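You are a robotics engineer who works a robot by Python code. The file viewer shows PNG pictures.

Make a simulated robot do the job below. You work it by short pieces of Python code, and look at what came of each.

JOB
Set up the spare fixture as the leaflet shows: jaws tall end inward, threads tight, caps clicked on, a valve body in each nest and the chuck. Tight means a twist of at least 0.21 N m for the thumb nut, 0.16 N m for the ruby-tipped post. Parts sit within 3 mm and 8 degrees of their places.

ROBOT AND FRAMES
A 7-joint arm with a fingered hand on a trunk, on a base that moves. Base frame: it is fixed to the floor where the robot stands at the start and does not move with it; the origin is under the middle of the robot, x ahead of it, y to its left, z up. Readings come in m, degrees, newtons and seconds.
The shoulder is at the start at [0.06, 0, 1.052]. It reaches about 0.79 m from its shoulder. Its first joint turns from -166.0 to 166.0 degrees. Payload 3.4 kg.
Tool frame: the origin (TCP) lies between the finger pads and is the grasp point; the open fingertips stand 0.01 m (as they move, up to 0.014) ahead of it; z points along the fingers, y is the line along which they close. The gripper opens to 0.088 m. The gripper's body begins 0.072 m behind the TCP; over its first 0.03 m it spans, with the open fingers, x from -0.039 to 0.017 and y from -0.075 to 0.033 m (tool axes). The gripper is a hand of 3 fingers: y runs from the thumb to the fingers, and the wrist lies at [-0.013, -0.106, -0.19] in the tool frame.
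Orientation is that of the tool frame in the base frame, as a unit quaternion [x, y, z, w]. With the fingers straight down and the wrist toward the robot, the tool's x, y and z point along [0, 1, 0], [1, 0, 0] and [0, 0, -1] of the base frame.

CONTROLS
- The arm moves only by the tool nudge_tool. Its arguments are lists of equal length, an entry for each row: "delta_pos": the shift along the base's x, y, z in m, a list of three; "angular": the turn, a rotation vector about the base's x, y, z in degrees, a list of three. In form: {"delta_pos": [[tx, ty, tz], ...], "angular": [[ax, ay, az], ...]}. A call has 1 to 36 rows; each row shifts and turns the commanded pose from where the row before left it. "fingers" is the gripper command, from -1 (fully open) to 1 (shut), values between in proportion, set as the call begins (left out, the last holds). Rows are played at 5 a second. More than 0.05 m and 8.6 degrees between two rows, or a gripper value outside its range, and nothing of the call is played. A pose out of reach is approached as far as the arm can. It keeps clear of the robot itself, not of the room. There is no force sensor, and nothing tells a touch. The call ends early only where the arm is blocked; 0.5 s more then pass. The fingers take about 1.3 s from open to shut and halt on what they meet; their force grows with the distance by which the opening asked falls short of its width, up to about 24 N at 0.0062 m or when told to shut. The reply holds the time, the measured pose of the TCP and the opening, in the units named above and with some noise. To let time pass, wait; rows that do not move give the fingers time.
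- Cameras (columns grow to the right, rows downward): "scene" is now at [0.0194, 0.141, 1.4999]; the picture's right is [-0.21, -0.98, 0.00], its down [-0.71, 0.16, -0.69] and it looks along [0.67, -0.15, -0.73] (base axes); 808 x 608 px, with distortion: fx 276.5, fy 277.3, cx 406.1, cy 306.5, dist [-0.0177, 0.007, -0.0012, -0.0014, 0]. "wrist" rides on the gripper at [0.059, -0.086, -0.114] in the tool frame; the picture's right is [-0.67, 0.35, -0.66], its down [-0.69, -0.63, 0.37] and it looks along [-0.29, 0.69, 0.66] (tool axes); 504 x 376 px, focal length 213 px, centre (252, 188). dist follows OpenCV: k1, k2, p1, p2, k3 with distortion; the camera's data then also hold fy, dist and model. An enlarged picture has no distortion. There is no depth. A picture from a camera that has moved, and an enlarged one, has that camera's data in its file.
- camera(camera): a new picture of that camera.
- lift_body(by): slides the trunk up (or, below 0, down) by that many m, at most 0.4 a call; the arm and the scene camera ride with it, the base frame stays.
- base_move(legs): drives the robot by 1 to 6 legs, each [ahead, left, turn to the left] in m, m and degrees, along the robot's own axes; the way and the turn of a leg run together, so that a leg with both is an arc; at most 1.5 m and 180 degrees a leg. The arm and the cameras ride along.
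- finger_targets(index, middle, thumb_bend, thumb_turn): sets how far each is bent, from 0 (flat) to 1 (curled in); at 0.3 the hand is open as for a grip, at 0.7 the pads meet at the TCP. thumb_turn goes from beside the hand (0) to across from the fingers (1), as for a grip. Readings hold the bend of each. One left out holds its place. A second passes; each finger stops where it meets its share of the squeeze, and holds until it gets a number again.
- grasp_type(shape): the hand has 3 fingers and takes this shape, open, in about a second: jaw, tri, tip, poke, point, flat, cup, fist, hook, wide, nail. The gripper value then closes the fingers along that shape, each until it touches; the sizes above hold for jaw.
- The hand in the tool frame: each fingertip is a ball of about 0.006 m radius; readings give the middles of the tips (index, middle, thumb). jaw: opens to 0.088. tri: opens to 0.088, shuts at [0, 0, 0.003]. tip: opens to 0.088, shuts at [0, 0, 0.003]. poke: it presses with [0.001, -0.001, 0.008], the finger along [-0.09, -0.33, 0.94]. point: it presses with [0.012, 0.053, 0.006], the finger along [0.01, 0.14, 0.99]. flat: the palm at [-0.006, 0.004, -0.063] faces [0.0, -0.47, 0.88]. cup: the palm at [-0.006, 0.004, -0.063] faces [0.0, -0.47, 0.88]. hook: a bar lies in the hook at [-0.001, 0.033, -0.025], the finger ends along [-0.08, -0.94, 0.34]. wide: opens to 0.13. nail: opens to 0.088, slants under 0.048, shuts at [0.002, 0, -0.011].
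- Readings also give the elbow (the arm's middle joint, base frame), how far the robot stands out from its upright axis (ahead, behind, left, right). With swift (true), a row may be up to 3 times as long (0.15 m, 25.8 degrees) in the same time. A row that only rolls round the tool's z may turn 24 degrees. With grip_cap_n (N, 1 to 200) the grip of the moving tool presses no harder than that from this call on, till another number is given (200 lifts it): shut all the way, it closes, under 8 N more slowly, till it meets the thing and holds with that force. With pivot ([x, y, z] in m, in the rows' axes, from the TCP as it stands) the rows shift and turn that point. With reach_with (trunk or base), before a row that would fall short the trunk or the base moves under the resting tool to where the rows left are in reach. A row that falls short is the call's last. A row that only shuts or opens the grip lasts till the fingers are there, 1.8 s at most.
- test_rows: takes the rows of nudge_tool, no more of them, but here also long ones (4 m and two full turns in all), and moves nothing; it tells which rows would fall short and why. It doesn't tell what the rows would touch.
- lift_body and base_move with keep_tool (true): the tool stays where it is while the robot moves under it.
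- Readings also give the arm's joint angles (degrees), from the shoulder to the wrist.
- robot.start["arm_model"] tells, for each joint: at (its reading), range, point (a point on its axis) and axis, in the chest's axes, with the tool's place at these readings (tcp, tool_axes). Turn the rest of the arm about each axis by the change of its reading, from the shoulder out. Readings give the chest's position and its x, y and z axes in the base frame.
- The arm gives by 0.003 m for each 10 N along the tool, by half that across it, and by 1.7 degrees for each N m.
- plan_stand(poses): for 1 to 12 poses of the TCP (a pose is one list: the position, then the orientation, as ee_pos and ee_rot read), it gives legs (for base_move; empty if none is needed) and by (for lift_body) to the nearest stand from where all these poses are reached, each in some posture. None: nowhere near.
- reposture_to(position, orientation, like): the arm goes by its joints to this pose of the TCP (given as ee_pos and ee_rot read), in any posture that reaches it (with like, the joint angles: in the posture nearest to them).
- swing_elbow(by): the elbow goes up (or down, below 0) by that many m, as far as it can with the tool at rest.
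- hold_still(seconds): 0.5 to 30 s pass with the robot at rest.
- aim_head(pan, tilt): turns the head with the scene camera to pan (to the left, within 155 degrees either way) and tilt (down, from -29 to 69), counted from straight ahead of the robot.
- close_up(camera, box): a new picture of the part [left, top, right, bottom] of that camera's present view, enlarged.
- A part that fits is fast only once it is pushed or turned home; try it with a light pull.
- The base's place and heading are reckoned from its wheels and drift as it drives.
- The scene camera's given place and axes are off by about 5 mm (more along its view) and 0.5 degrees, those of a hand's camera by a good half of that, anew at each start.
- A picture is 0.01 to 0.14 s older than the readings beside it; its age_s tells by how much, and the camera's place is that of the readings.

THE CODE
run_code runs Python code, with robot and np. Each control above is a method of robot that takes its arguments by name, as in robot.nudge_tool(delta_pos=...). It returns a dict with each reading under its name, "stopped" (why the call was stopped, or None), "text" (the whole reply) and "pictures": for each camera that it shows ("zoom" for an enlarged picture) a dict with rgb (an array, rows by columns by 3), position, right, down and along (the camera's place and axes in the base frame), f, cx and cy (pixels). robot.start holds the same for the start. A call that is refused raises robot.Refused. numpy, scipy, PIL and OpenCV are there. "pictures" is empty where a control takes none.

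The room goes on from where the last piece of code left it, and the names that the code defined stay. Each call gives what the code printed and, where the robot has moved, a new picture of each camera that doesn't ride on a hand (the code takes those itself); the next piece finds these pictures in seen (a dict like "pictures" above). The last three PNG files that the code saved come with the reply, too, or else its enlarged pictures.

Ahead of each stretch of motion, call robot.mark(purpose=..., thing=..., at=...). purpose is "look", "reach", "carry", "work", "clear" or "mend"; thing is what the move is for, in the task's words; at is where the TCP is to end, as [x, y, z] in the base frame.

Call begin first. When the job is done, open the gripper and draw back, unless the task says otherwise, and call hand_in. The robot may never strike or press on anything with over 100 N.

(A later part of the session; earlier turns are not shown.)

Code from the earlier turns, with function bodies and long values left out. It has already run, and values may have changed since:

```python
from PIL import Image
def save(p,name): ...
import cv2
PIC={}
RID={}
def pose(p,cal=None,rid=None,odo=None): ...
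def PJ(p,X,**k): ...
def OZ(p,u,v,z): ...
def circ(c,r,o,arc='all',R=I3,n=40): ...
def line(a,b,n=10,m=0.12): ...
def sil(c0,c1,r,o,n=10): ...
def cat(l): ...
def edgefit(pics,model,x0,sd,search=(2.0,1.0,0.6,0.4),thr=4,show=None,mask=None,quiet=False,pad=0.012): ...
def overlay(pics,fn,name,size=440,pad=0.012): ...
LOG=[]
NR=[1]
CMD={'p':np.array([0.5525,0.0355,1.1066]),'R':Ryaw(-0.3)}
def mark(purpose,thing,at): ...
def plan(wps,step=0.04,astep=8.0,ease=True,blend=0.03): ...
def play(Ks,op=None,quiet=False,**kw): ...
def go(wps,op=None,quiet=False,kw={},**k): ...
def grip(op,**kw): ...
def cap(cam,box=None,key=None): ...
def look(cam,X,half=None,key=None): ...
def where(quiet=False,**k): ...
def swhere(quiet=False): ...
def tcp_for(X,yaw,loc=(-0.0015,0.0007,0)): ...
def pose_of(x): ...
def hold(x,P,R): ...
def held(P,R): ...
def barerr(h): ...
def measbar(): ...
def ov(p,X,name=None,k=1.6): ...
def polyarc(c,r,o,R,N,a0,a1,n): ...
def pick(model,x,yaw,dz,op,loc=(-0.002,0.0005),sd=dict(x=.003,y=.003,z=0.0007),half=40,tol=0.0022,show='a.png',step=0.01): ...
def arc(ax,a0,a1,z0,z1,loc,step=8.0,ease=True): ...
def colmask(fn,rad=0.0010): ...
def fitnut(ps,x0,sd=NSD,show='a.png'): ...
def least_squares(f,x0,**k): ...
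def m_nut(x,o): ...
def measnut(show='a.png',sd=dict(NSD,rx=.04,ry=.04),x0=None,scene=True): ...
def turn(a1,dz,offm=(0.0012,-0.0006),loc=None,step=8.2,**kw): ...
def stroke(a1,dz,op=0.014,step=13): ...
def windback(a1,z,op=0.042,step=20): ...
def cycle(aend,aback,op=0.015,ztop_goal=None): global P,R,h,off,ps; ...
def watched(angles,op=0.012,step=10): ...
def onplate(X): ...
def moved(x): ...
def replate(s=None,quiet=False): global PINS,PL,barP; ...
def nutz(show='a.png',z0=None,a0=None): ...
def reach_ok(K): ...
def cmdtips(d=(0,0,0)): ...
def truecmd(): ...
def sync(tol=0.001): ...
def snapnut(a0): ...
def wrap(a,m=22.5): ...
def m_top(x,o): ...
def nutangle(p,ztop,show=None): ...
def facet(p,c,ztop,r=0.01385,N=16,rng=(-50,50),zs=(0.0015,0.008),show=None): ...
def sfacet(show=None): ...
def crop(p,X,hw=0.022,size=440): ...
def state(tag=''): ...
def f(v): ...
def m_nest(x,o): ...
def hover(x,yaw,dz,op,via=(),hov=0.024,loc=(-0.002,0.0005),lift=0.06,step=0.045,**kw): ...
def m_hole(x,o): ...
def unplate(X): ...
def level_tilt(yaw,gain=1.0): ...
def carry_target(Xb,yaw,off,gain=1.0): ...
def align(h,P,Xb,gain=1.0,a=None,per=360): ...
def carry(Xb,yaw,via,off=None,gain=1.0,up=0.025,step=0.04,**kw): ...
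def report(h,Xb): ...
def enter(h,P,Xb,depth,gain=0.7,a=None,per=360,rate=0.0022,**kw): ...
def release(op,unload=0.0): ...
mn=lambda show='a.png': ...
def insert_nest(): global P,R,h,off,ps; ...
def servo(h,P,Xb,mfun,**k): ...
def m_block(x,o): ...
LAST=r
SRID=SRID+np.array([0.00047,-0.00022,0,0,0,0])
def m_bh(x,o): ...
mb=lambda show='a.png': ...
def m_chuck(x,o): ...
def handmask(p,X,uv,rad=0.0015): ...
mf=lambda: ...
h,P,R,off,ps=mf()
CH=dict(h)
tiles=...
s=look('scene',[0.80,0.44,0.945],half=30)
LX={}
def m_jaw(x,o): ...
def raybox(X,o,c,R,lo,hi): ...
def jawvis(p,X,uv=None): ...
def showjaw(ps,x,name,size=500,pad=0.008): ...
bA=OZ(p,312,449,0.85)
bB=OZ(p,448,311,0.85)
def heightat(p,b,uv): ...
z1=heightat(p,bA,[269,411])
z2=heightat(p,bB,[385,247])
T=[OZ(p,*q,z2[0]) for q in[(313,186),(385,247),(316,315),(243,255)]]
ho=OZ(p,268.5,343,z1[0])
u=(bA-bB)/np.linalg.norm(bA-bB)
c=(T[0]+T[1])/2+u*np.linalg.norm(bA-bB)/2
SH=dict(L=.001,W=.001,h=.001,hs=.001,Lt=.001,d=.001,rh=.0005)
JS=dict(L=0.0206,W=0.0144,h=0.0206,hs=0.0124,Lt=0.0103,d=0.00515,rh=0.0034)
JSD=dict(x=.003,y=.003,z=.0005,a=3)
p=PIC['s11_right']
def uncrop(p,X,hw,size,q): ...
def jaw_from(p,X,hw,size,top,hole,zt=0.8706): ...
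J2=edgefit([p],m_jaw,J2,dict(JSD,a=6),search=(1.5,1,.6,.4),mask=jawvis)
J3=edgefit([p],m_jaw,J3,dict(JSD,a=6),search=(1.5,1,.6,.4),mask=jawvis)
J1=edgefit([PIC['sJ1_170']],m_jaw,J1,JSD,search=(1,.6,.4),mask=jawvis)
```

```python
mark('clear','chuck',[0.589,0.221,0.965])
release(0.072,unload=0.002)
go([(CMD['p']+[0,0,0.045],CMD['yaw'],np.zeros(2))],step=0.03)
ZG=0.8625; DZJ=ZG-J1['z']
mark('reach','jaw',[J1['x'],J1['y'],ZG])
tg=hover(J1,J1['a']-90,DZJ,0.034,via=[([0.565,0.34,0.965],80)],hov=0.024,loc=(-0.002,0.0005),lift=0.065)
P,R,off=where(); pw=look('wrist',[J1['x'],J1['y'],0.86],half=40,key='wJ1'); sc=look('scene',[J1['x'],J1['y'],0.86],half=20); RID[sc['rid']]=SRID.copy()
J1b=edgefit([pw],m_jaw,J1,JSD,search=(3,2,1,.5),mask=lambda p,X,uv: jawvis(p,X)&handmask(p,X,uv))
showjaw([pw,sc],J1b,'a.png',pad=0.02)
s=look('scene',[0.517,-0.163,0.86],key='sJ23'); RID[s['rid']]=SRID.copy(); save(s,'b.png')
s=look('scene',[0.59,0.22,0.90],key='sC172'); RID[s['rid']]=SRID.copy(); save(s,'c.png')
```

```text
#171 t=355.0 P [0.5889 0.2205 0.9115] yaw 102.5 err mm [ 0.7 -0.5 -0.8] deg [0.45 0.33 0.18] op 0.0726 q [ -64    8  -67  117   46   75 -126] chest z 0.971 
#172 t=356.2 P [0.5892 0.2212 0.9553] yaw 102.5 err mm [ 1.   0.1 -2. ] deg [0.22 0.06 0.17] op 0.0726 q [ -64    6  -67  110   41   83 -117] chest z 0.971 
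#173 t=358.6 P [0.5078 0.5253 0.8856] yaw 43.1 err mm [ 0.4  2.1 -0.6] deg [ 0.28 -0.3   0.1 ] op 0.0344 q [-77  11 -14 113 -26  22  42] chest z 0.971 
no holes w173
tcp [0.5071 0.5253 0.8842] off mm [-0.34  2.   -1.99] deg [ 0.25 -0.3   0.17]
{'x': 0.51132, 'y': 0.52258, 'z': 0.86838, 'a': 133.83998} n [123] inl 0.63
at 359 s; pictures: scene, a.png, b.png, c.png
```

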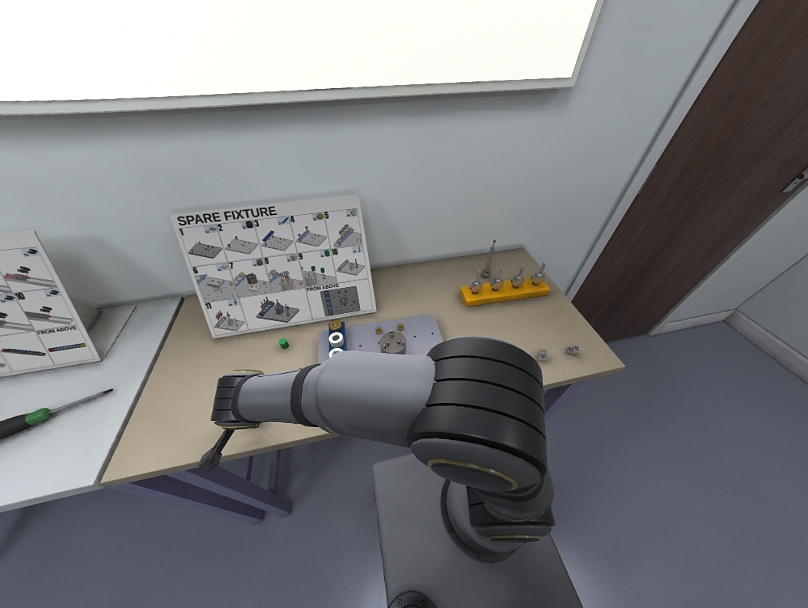

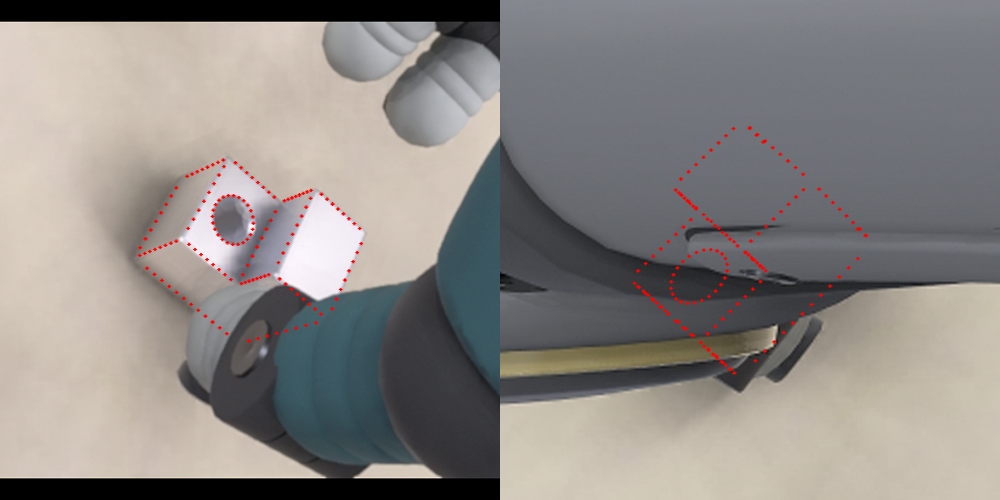

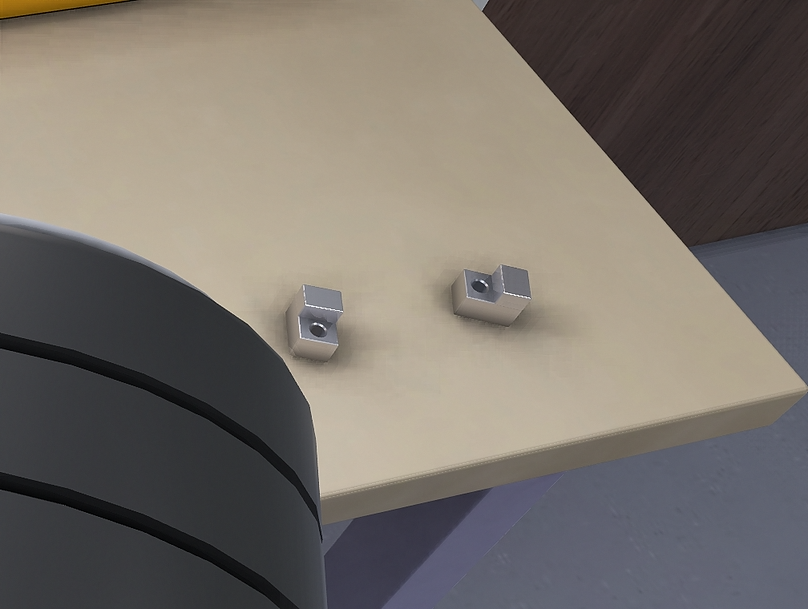

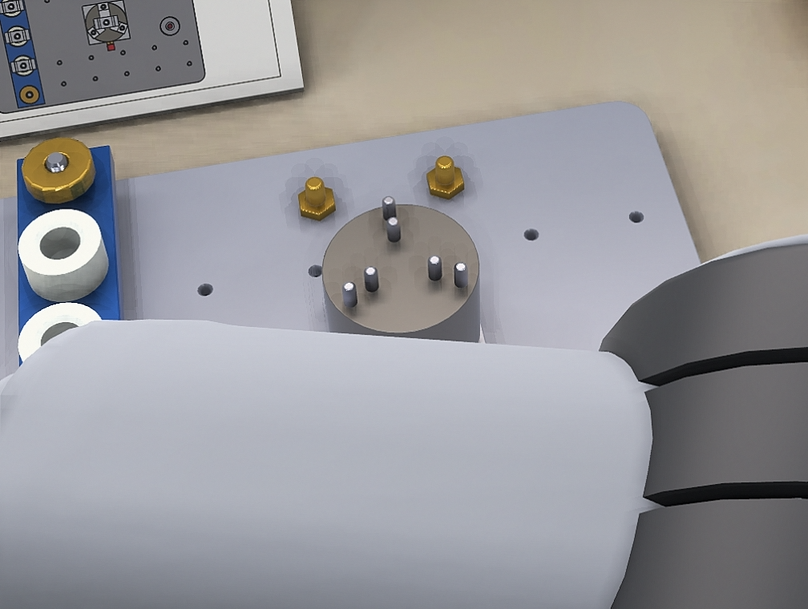

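```python
JM=lambda p,X,uv: jawvis(p,X)&handmask(p,X,uv)
# fresh fits of the right jaws and the chuck pins from the head camera
s=look('scene',[0.517,-0.124,0.86],half=14); RID[s['rid']]=SRID.copy(); J2=edgefit([s],m_jaw,J2,JSD,search=(3,1.5,.6,.4),mask=jawvis)
s=look('scene',[0.514,-0.202,0.86],half=14); RID[s['rid']]=SRID.copy(); J3=edgefit([s],m_jaw,J3,JSD,search=(3,1.5,.6,.4),mask=jawvis)
s=look('scene',[0.591,0.22,0.925],half=20,key='sCH173'); RID[s['rid']]=SRID.copy()
def m_ctop(x,o):
    c,R=pose_of(x); z=R[:,2]; l=[circ(c,x['r'],o,'all',R,70)]
    for k in x.get('ks',(0,1,2)):
        d=R@np.array([np.cos(k*2*np.pi/3),np.sin(k*2*np.pi/3),0])
        for rr in(x['p1'],x['p2']):
            q=c+d*rr; l+=[circ(q+z*x['ph'],x['pr']-0.0006,o,'all',R,14),sil(q,q+z*(x['ph']-.0005),x['pr'],o,8),circ(q,x['pr'],o,'front',R,12)]
    return cat(l)
C0=dict(CH,rx=0,ry=0)
C1=edgefit([s],m_ctop,C0,dict(x=.001,y=.001,a=1,p1=.0003,p2=.0003,ph=.0005,pr=.0002,r=.0003),search=(1,.5,.3)); overlay([s],lambda o:m_ctop(C1,o)[0],'b.png',size=700,pad=.004)
def pickj(x,yaw,op=0.005,zg=ZG,loc=(-0.002,0.0005)):
    tg=tcp_for([x['x'],x['y'],zg],yaw,(loc[0],loc[1],0)); P,R,off=where(True)
    o=np.array([off[0],off[1],0.0008]); go([(tg-o,yaw)],step=0.01)
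    P,R,off=where(); p=look('wrist',P,half=36); x2=edgefit([p],m_jaw,x,dict(JSD,z=.001),search=(3,2,1,.5),mask=JM); showjaw([p],x2,'a.png',pad=.018)
    l=R.T@(pose_of(x2)[0]-P); print('loc',l*1e3); return x2,l
x=dict(J1,x=(J1['x']+J1b['x'])/2,y=(J1['y']+J1b['y'])/2,a=133.4)
x2,l=pickj(x,43.4)
```

```text
{'x': 0.51676, 'y': -0.12411, 'z': 0.87049, 'a': 154.30259} n [136] inl 0.62
{'x': 0.51298, 'y': -0.20055, 'z': 0.87237, 'a': 58.55799} n [143] inl 0.59
{'x': 0.591, 'y': 0.21994, 'a': -0.87113, 'r': 0.02875, 'p1': 0.01351, 'p2': 0.02354, 'ph': 0.00983, 'pr': 0.00245} n [280] inl 0.76
#174 t=360.0 P [0.5107 0.5221 0.8603] yaw 43.6 err mm [ 1.4  1.2 -1.4] deg [ 0.06 -0.25  0.18] op 0.0344 q [-77  14 -15 116 -28  18  44] chest z 0.971 
no holes w174
tcp [0.5103 0.5204 0.86  ] off mm [ 0.94 -0.54 -1.72] deg [ 0.22 -0.29  0.2 ]
{'x': 0.50876, 'y': 0.52144, 'z': 0.87171, 'a': 134.18742} n [142] inl 0.59
loc [  1.7564  -0.3269 -11.7272]
at 360 s; pictures: scene, b.png, a.png
```

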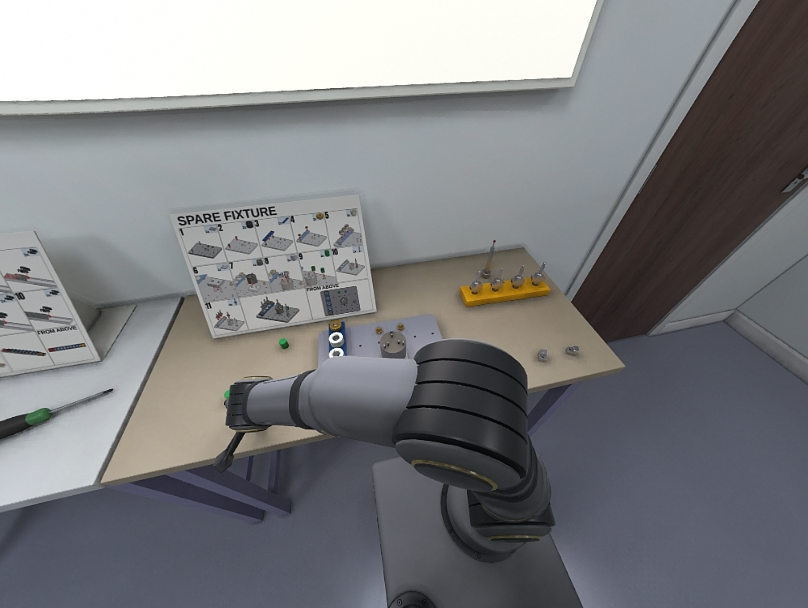

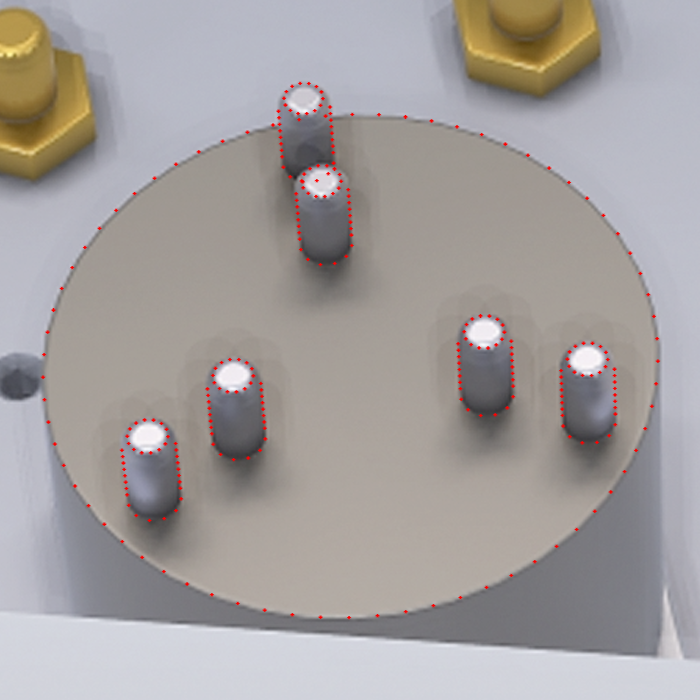

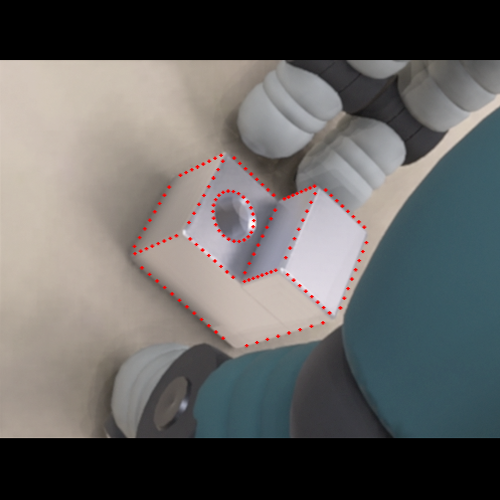

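```python
d=CMD['R']@np.array([0.0034,-0.0004,0])+[0,0,0.0012]
play(np.array([np.r_[CMD['p']+d,CMD['yaw']+0.4,0,0]]*2),op=0.024)
P,R,off=where(True); p=look('wrist',P,half=36); x2=edgefit([p],m_jaw,dict(x2,z=0.8706),dict(JSD,z=.001),search=(3,2,1,.5),mask=JM); l=R.T@(pose_of(x2)[0]-P); print(l*1e3)
if abs(l[0]+0.002)<0.0016:
    grip(0.005); print(LAST['fingertips'])
    P,R,off=where(True); p=look('wrist',P,half=36); h=edgefit([p],m_jaw,x2,dict(JSD,z=.001,rx=.02,ry=.02),search=(3,2,1,.5),mask=JM); hold(h,P,R); x2=h
showjaw([p],x2,'a.png',pad=.018,size=700)
```

```text
#175 t=361.5 P [0.5081 0.5235 0.8607] yaw 43.6 err mm [ 1.4  0.4 -2.2] deg [ 0.03 -0.36 -0.22] op 0.0227 q [-77  14 -15 115 -28  18  44] chest z 0.971 
{'x': 0.50796, 'y': 0.52247, 'z': 0.87362, 'a': 134.11673} n [121] inl 0.64
[ -1.5507  -0.4402 -11.4562]
#176 t=363.0 P [0.5084 0.5232 0.8612] yaw 43.6 err mm [ 1.7  0.1 -1.7] deg [ 0.17 -0.28 -0.22] op 0.0103 q [-77  14 -15 115 -28  18  44] chest z 0.971 
[[0.0023, 0.0097, 0.003], [-0.0093, 0.0101, 0.0032], [-0.0004, -0.012, 0.002]]
{'x': 0.50869, 'y': 0.52159, 'z': 0.87274, 'a': 132.24503} n [95] inl 0.57
in hand mm [ -2.24  -0.54 -10.18]
at 363 s; pictures: scene, a.png
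```

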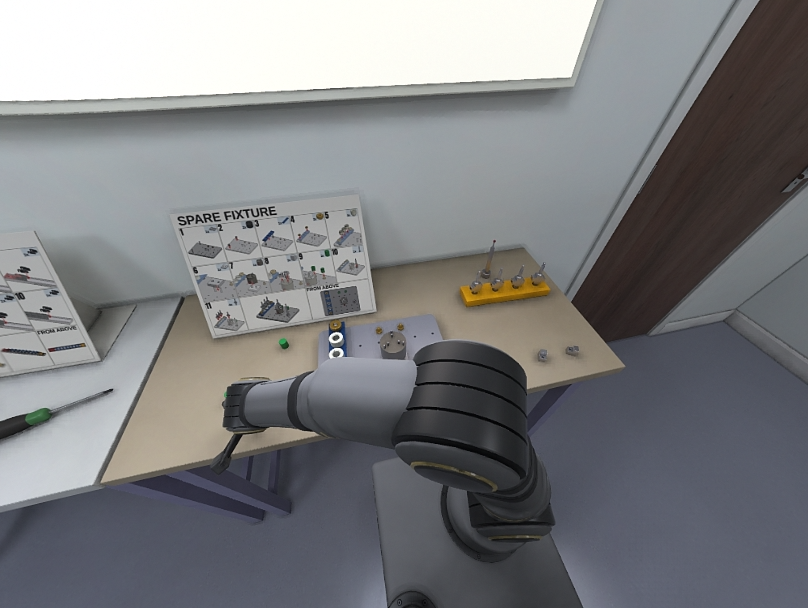

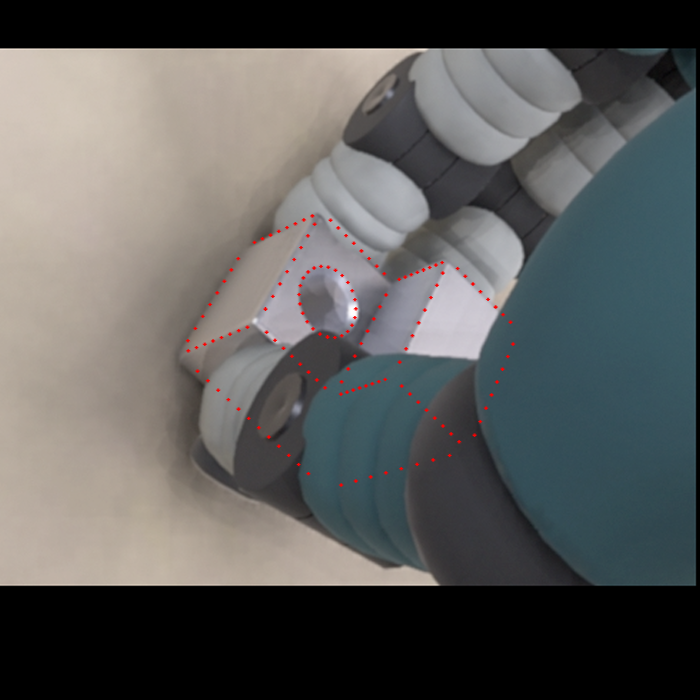

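```python
C1['a']=-0.95; CC=np.array([C1['x'],C1['y'],0.9235]); RJ=0.01853; ZP=0.9235+0.0099
def jtarget(k):
    a=C1['a']+120*k; return np.array([CC[0]+RJ*np.cos(np.radians(a)),CC[1]+RJ*np.sin(np.radians(a)),ZP]),a
XT,AT=jtarget(1); yawT=CMD['yaw']+wrap(AT-133.0,360); print(XT,AT,yawT)
mark('carry','jaw',[XT[0],XT[1],0.935])
p0=CMD['p'].copy()
tg=carry(XT+[0,0,0.005],yawT,[(p0+[0.002,-0.003,0.04],CMD['yaw']),([0.545,0.41,0.962],37)],gain=0,up=0.014)
P,R,off=where(); swhere()
pw=look('wrist',P,half=40); sc=look('scene',P,half=18); 
h=edgefit([pw],m_jaw,held(P,R),dict(JSD,z=.001,rx=.02,ry=.02),search=(2,1,.5),mask=JM); report(h,XT)
showjaw([pw,sc],h,'a.png',pad=.02,size=700); save(PIC['w%d'%NR[0]],'b.png')
```

```text
[0.582  0.2361 0.9334] 119.05 29.85000000000001
#177 t=366.5 P [0.581  0.2394 0.9482] yaw 29.9 err mm [ 0.5  0.  -0.3] deg [ 0.06 -0.51  0.04] op 0.0101 q [-62 -33 -37 137 -27  34  10] chest z 0.9711 
w177 holes 8 med 0.04 corr [ 0.73 -0.5  -1.25] [ 0.02  0.03 -0.  ]
tcp [0.5808 0.239  0.9473] off mm [ 0.32 -0.36 -1.19] deg [-0.04 -0.42 -0.02]
s177 holes 11 med 0.03 corr [ 0.46 -0.35  0.26] [0.01 0.04 0.  ]
{'x': 0.58188, 'y': 0.23574, 'z': 0.95791, 'a': 118.69709, 'rx': -0.02156, 'ry': 0.05068} n [94] inl 0.60
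ERR mm [ 1.16  0.85 -3.94] tilt deg [-1.2  2.9] a 118.7
at 367 s; pictures: scene, a.png, b.png
```

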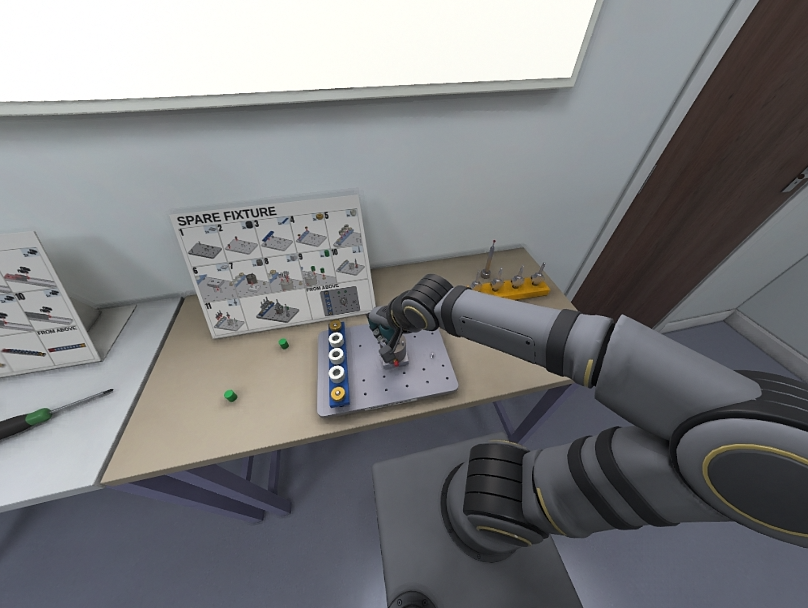

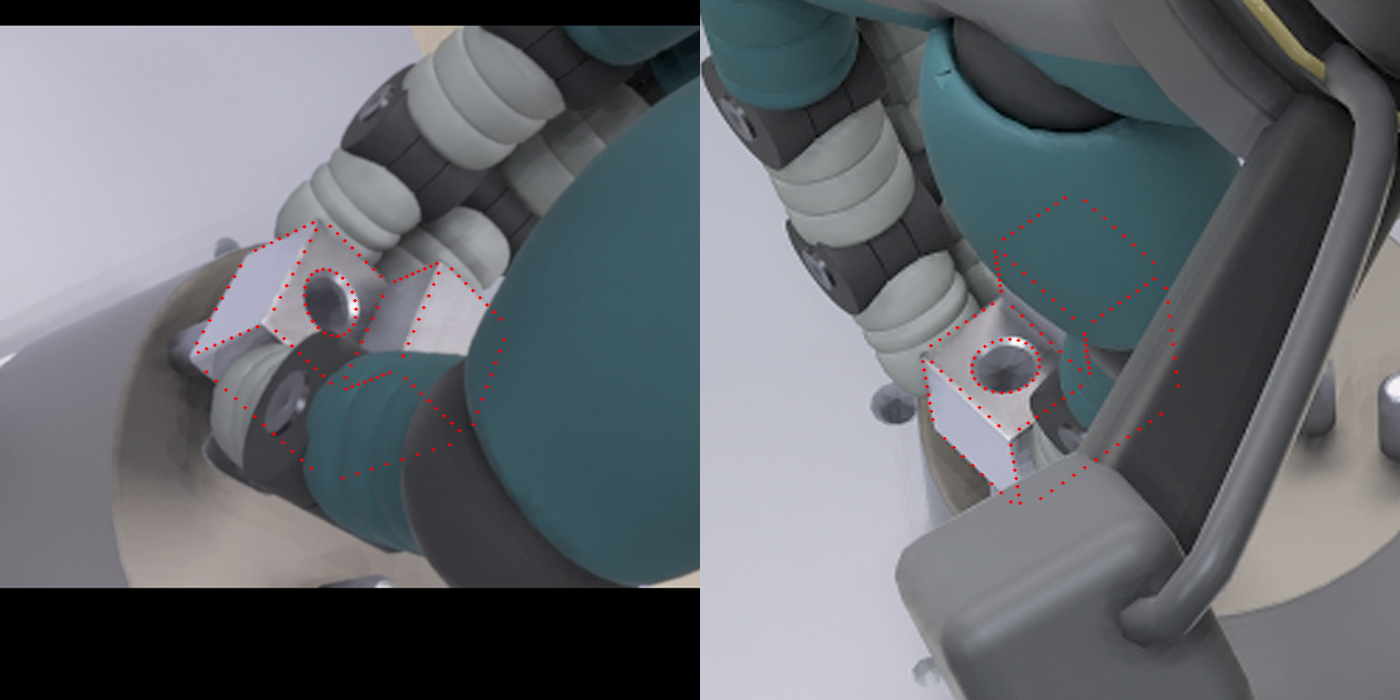

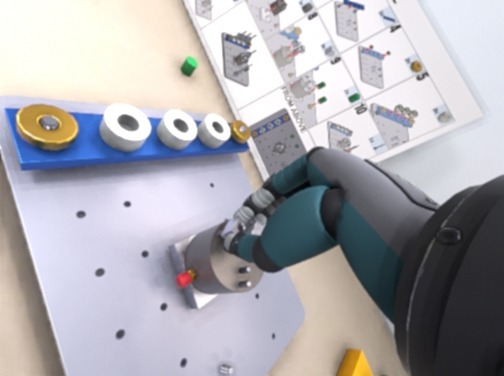

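```python
def jloc(X):
    c,R=pose_of(LX['x']); return ((X-c)@R+[0,0,LX['x']['h']])*1e3
def JM1(p,X,uv):
    l=jloc(X); x,y,z=l.T; hole=(np.hypot(x-5.15,y)<3.7)&(abs(z-12.4)<.2)
    if p['cam']=='wrist': k=(x>9.9)|hole|((y<0)&(x>-6))|((x>6.5)&(z>12))
    else: k=((x>9.9)&((y<4)|(z>6)))|hole|((y<0)&(x>0.3)&(z>12)&(z<13))|((x>6.5)&(z>12))
    return k&jawvis(p,X)
def showj(ps,x,name,M,size=700,pad=0.01):
    def fn(o):
        X=m_jaw(x,o)[0]; p=min(ps,key=lambda p:np.linalg.norm(pose(p)[0]-o)); return X[M(p,X,PJ(p,X))]
    overlay(ps,fn,name,size=size,pad=pad)
pw=look('wrist',P,half=31.5); sc=look('scene',P,half=12)
JD6=dict(x=.002,y=.002,z=.002,a=3,rx=.04,ry=.04)
h=edgefit([pw,sc],m_jaw,h,JD6,search=(1,.6,.4,.3),mask=JM1,thr=2.5); report(h,XT); hold(h,P,R)
showj([pw,sc],h,'a.png',JM1)
for pp in(pw,sc):
    hh=edgefit([pp],m_jaw,h,dict(JD6,z=1e-5),search=(.6,.4,.3),mask=JM1,thr=2.5); report(hh,XT)
# check that the chuck agrees in the wrist picture
pc=look('wrist',[CC[0],CC[1],0.92],half=55)
cc=edgefit([pc],m_chuck,C1,dict(x=.001,y=.001,a=.5),search=(1,.5,.3),mask=handmask,thr=2.5); overlay([pc],lambda o:m_ctop(C1,o)[0],'b.png',size=700,pad=.004)
```

```text
{'x': 0.58217, 'y': 0.23577, 'z': 0.95758, 'a': 118.74059, 'rx': -0.0218, 'ry': 0.04489} n [86, 62] inl 0.73
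ERR mm [ 0.76  0.81 -3.61] tilt deg [-1.2  2.6] a 118.7
in hand mm [ -3.51  -0.36 -10.24]
{'x': 0.58225, 'y': 0.23579, 'z': 0.95758, 'a': 118.92951, 'rx': -0.02514, 'ry': 0.05695} n [86] inl 0.69
ERR mm [ 0.92  0.87 -3.62] tilt deg [-1.4  3.3] a 118.9
{'x': 0.58207, 'y': 0.23571, 'z': 0.95758, 'a': 118.40348, 'rx': -0.0163, 'ry': 0.03536} n [62] inl 0.73
ERR mm [ 0.66  0.76 -3.6 ] tilt deg [-0.9  2. ] a 118.4
{'x': 0.59096, 'y': 0.21992, 'a': -1.6277} n [163] inl 0.65
at 367 s; pictures: a.png, b.png
```

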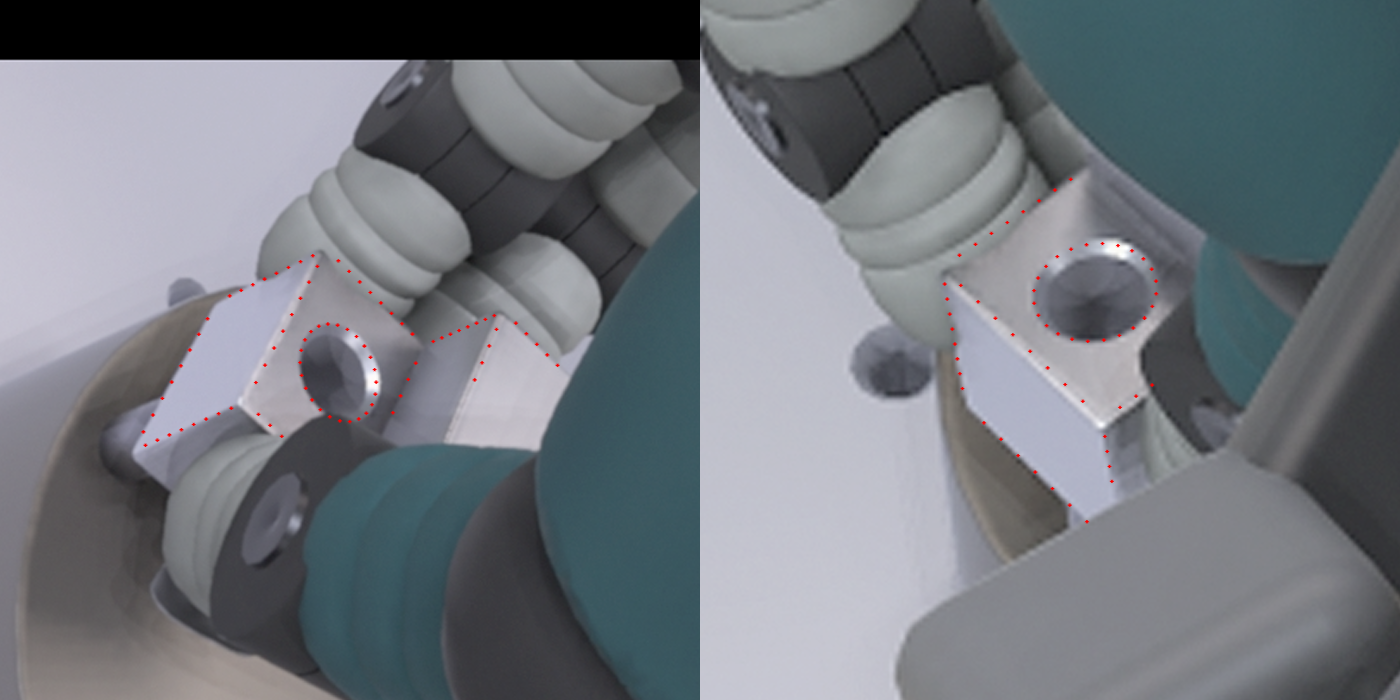

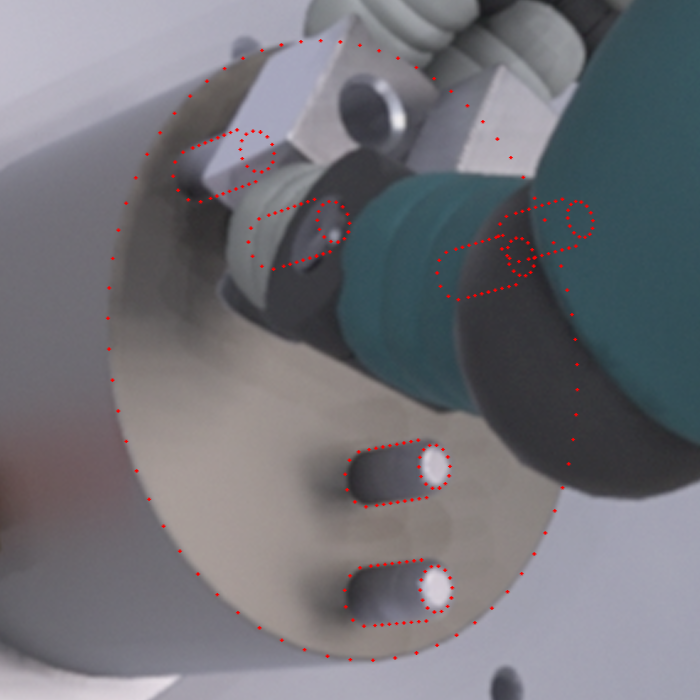

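```python
def mj(M=JM1,sd=JD6,scene=True):
    P,R,off=where(); ps=[look('wrist',P,half=31.5)]
    if scene: swhere(True); ps.append(look('scene',P,half=12))
    h=edgefit(ps,m_jaw,held(P,R),sd,search=(1,.6,.4,.3),mask=M,thr=2.5); hold(h,P,R); showj(ps,h,'a.png',M,size=560); return h,P,R,off,ps
h,P=servo(h,P,XT,mj,a=AT,gain=0.85,tol=0.0005,ht=0.0011,atol=1.5,n=2)
```

```text
align d mm [ 0.35  0.62 -2.47] tilt [ 1.06 -2.19] dyaw 0.31
w178 holes 7 med 0.02 corr [ 0.92 -1.13 -0.47] [-0.03 -0.    0.04]
tcp [0.5813 0.24   0.9446] off mm [ 0.44  0.01 -1.45] deg [ 0.01 -0.08  0.18]
{'x': 0.58387, 'y': 0.2362, 'z': 0.95473, 'a': 133.11551, 'rx': 0.01439, 'ry': 0.06909} n [88, 60] inl 0.71
in hand mm [ -4.6    0.78 -10.09]
ERR mm [-0.45 -0.36 -0.78] tilt deg [0.8 4. ] a 133.1
align d mm [-0.17 -0.05  0.24] tilt [-0.7  -3.36] dyaw -14.07
w179 holes 9 med 0.03 corr [ 0.25 -0.53 -0.84] [-0.06  0.05 -0.06]
tcp [0.5811 0.2399 0.9439] off mm [ 0.46 -0.04 -2.41] deg [ 0.15 -0.22  0.1 ]
{'x': 0.58162, 'y': 0.23513, 'z': 0.95456, 'a': 117.44234, 'rx': 0.08761, 'ry': 0.07141} n [56, 26] inl 0.45
in hand mm [ -4.91   0.22 -10.61]
ERR mm [ 1.85 -0.79 -0.69] tilt deg [5.  4.1] a 117.4
at 368 s; pictures: scene, a.png
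```

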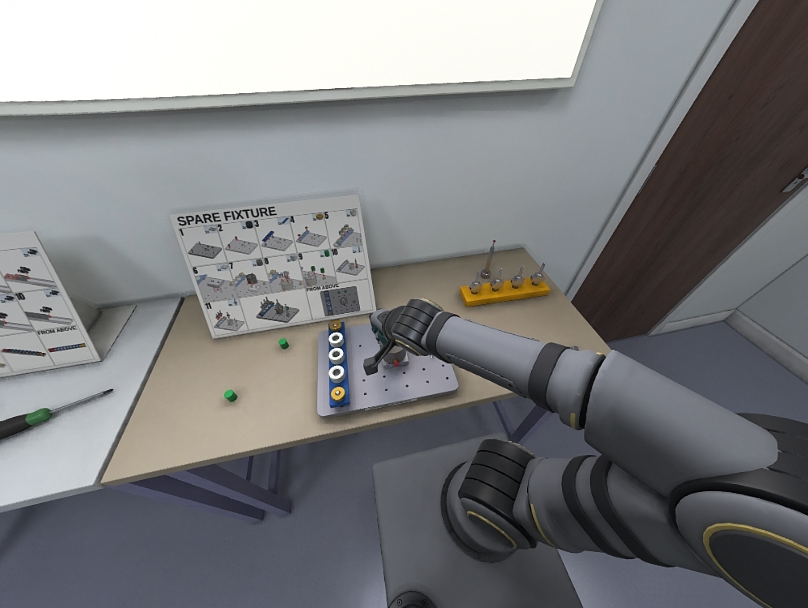

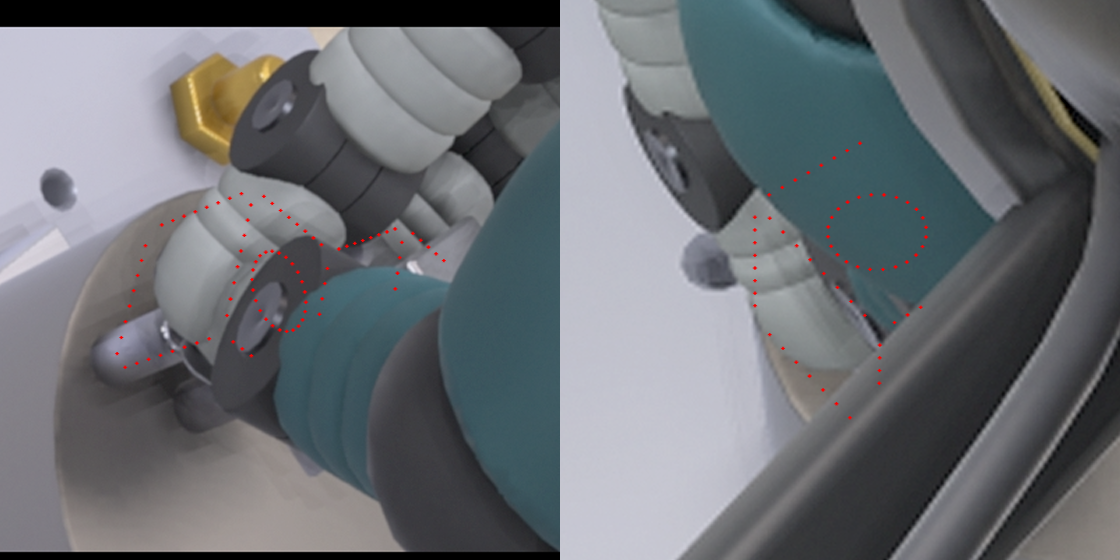

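```python
print(LAST['opening'],LAST['fingertips']); print(LOG[-2]['r']['opening'],LOG[-2]['r']['fingertips']); print(LOG[-3]['r']['opening'],LOG[-3]['r']['fingertips'])
P,R,off=where()
pw=look('wrist',P,half=55); save(pw,'a.png')
sc=look('scene',P,half=30); save(sc,'b.png')
w=cap('wrist'); Image.fromarray(cv2.resize(w['rgb'],None,fx=2,fy=2,interpolation=cv2.INTER_CUBIC)).save('c.png')
```

```text
0.0074 [[0.0051, -0.0032, -0.0011], [-0.0107, 0.0158, 0.0047], [-0.0015, -0.0023, -0.0008]]
0.0106 [[0.0061, 0.0082, 0.0017], [-0.0096, 0.0119, 0.0036], [-0.0047, -0.0127, 0.0001]]
0.0101 [[0.0023, 0.0097, 0.003], [-0.0093, 0.0101, 0.0032], [-0.0004, -0.0125, 0.0019]]
w179 holes 9 med 0.03 corr [ 0.27 -0.54 -0.84] [-0.06  0.06 -0.06]
tcp [0.5811 0.2399 0.9439] off mm [ 0.47 -0.04 -2.42] deg [ 0.15 -0.21  0.1 ]
at 368 s; pictures: a.png, b.png, c.png
```

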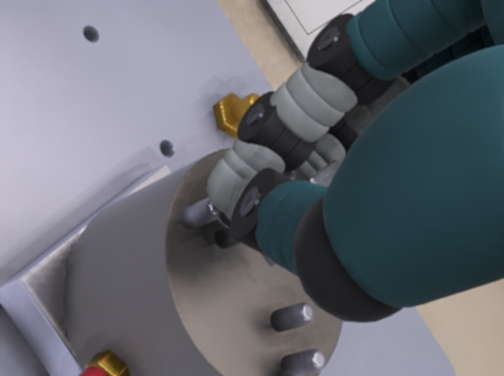

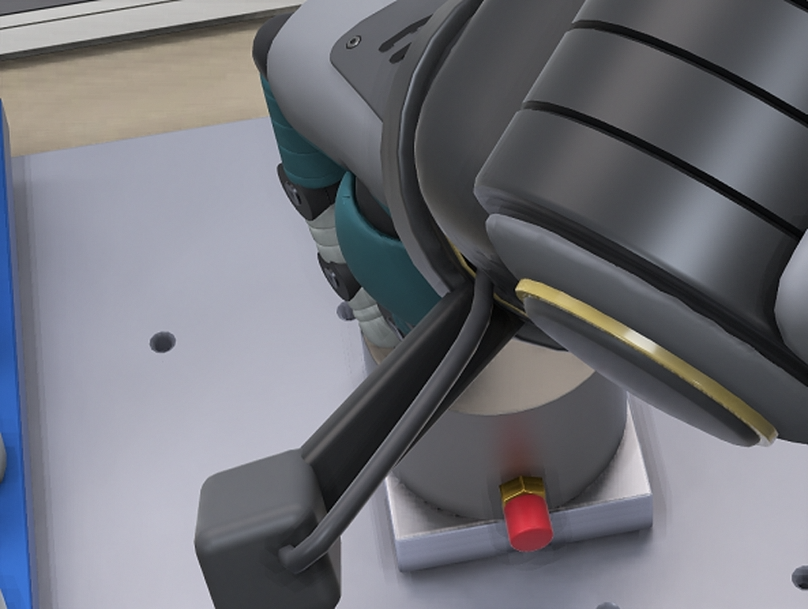

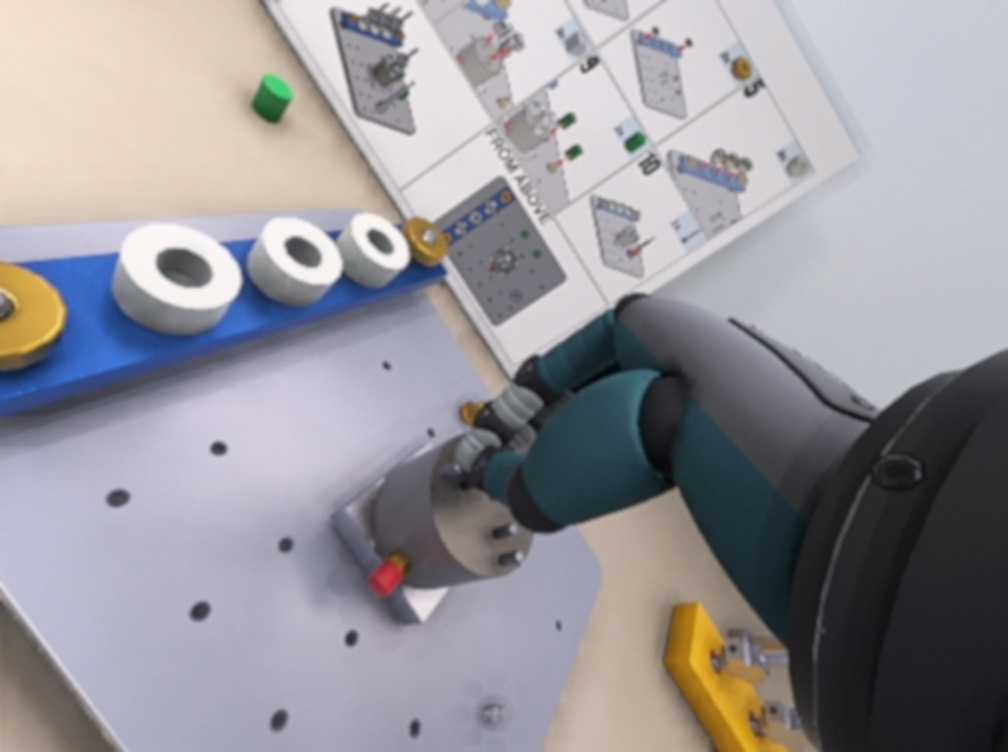

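```python
X=P+R@np.array([-0.008,0.007,0])
pw=look('wrist',X,half=31.5,key='wX179'); sc=look('scene',X,half=12,key='sX179')
g=lambda im:(255*(im/255.)**0.7).astype(np.uint8)
Image.fromarray(g(cv2.resize(pw['rgb'],None,fx=2.4,fy=2.4,interpolation=cv2.INTER_CUBIC))).save('a.png')
Image.fromarray(g(sc['rgb'])).save('b.png')
tips=np.array(LAST['fingertips'])@R.T+P; print(tips,PJ(pw,tips)*2.4)
print({k:v for k,v in LAST.items() if k not in('pictures','text')})
```

```text
[[0.5765 0.2439 0.9446]
 [0.5997 0.234  0.941 ]
 [0.5793 0.2378 0.9445]] [[367.0679 446.6829]
 [638.4643 392.559 ]
 [463.2469 519.2329]]
{'stopped': None, 'time_s': 368.3, 'ee_pos': [0.6278, 0.0332, 0.9434], 'ee_rot': [0.727, 0.685, 0.027, 0.042], 'opening': 0.0074, 'shape': 'jaw', 'bend': [0.74, 0.6, 0.67, 1.0], 'fingertips': [[0.0051, -0.0032, -0.0011], [-0.0107, 0.0158, 0.0047], [-0.0015, -0.0023, -0.0008]], 'joint angles': [-43.7, -30.7, -16.9, 142.8, -34.9, 28.3, 34.4], 'elbow': [0.2107, -0.0313, 1.2105], "joints allow a turn about the tool's z of": [160.0, -220.0], 'trunk travel left (down, up)': [-0.445, 0.145], 'robot x, y, heading': [0.2443, 0.0438, -20.0], 'stands out': [0.408, 0.271, 0.274, 0.269], 'chest position': [0.247, 0.042, 0.9711], 'chest axes': [[0.9415, -0.337, 0.0007], [0.337, 0.9415, -0.0006], [-0.0005, 0.0008, 1.0]], 'head pan, tilt': [-12.3, 46.7]}
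at 368 s; pictures: a.png, b.png
```

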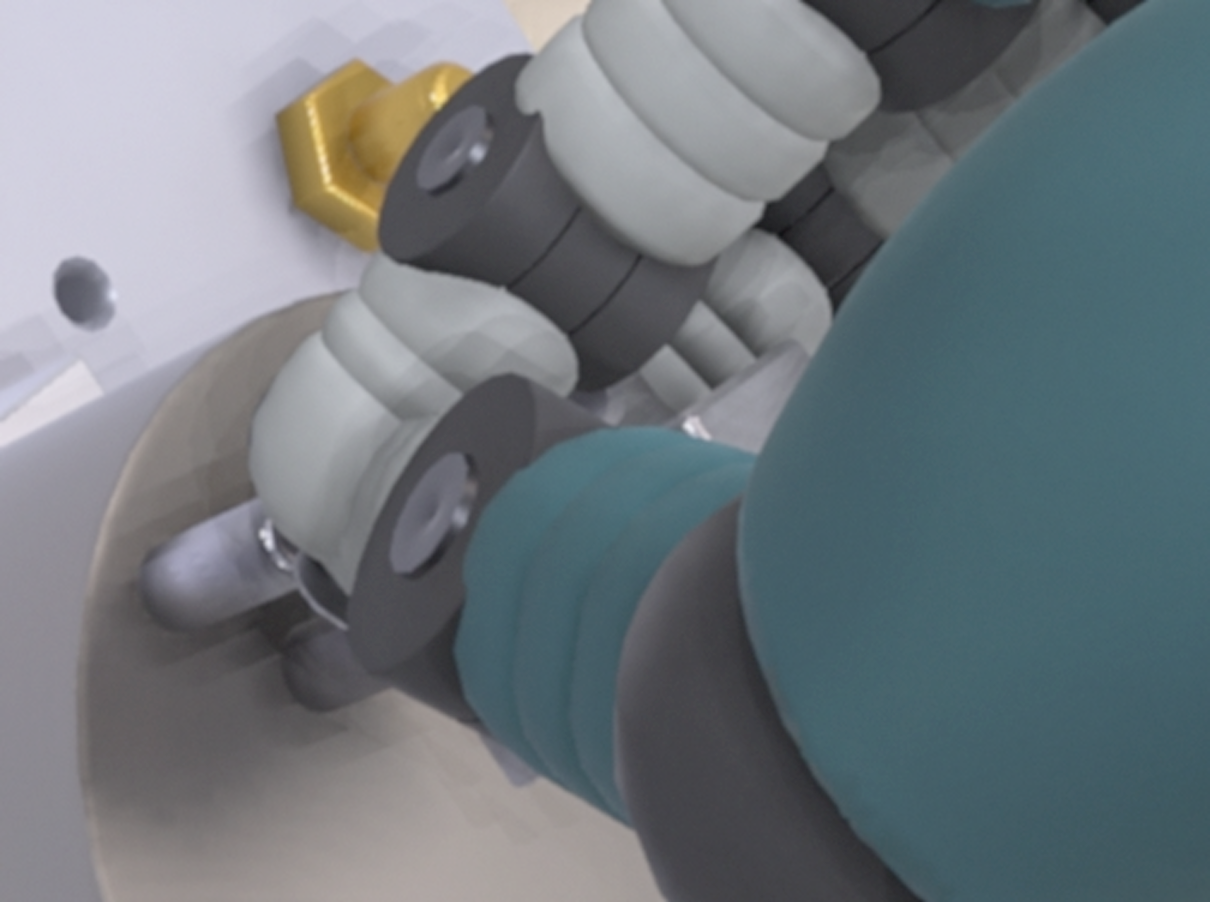

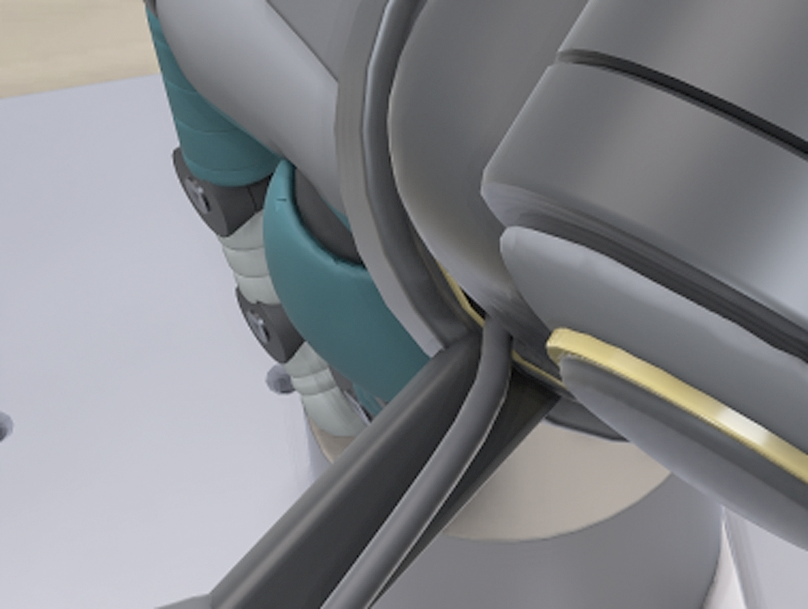

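```python
pw=PIC['wX179']
for q,zs in(((520,785),(0.9235,0.928,0.9335,0.937)),((797,341),(0.944,0.950,0.955,0.96)),((690,420),(0.936,0.942,0.947,0.952))):
    print(q,[np.round(OZ(pw,q[0]/2.4,q[1]/2.4,z),4).tolist() for z in zs])
im=cv2.resize(pw['rgb'][120:350,180:360],None,fx=4.5,fy=4.5,interpolation=cv2.INTER_CUBIC).astype(float)
im=np.clip((im-60)/(200-60),0,1)*255
Image.fromarray(im.astype(np.uint8)).save('a.png')
```

```text
(520, 785) [[0.5923, 0.2179, 0.9235], [0.588, 0.2198, 0.928], [0.5828, 0.2221, 0.9335], [0.5795, 0.2236, 0.937]]
(797, 341) [[0.6103, 0.2299, 0.944], [0.6025, 0.2323, 0.95], [0.596, 0.2342, 0.955], [0.5895, 0.2362, 0.96]]
(690, 420) [[0.6079, 0.2288, 0.936], [0.6008, 0.2311, 0.942], [0.5949, 0.233, 0.947], [0.5889, 0.2348, 0.952]]
at 368 s; pictures: a.png
```

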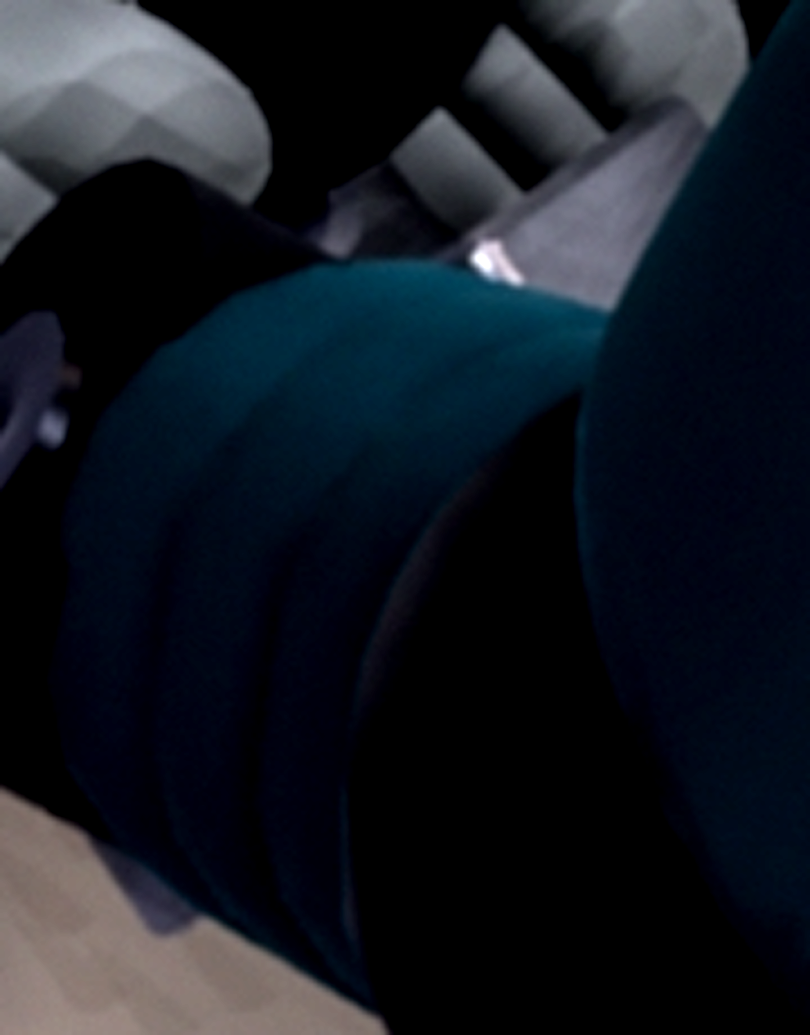

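```python
print(robot.camera(camera='wrist').get('time_s'))
mark('mend','jaw',[0.592,0.291,0.878])
p0=CMD['p'].copy(); y0=CMD['yaw']; t0=CMD['tilt'].copy(); print(p0,y0,t0)
K=plan([(p0+[0.003,0.020,0.003],y0,t0),(np.array([0.592,0.290,p0[2]-0.004]),y0,t0),(np.array([0.592,0.292,0.8835]),y0,t0)],step=0.022,blend=0.015)
print(len(K))
if reach_ok(K):
    play(K); print(LAST['fingertips'])
    P,R,off=where(); X=P+R@np.array([-0.008,0.007,0])
    pw=look('wrist',X,half=40); sc=look('scene',X,half=20)
    Image.fromarray(g(cv2.resize(pw['rgb'],None,fx=2,fy=2,interpolation=cv2.INTER_CUBIC))).save('a.png'); Image.fromarray(g(sc['rgb'])).save('b.png')
```

```text
None
[0.5807 0.2399 0.9463] 16.093893656515647 [ 0.3609 -5.5474]
6
#180 t=370.2 P [0.5904 0.2903 0.8828] yaw 16.1 err mm [-1.6 -1.7 -0.7] deg [ 0.19 -0.15  0.01] op 0.0077 q [-34 -14  -1 143 -53  15  64] chest z 0.9715 
[[0.0031, -0.0037, -0.0013], [-0.0103, 0.0162, 0.0053], [-0.0015, -0.0023, -0.0008]]
w180 holes 2 med 0.02 corr [ 1.08 -0.4  -0.04] [-0.01 -0.03 -0.03]
tcp [0.5915 0.2903 0.8834] off mm [-0.51 -1.7  -0.15] deg [ 0.1  -0.13  0.08]
at 370 s; pictures: scene, a.png, b.png
```

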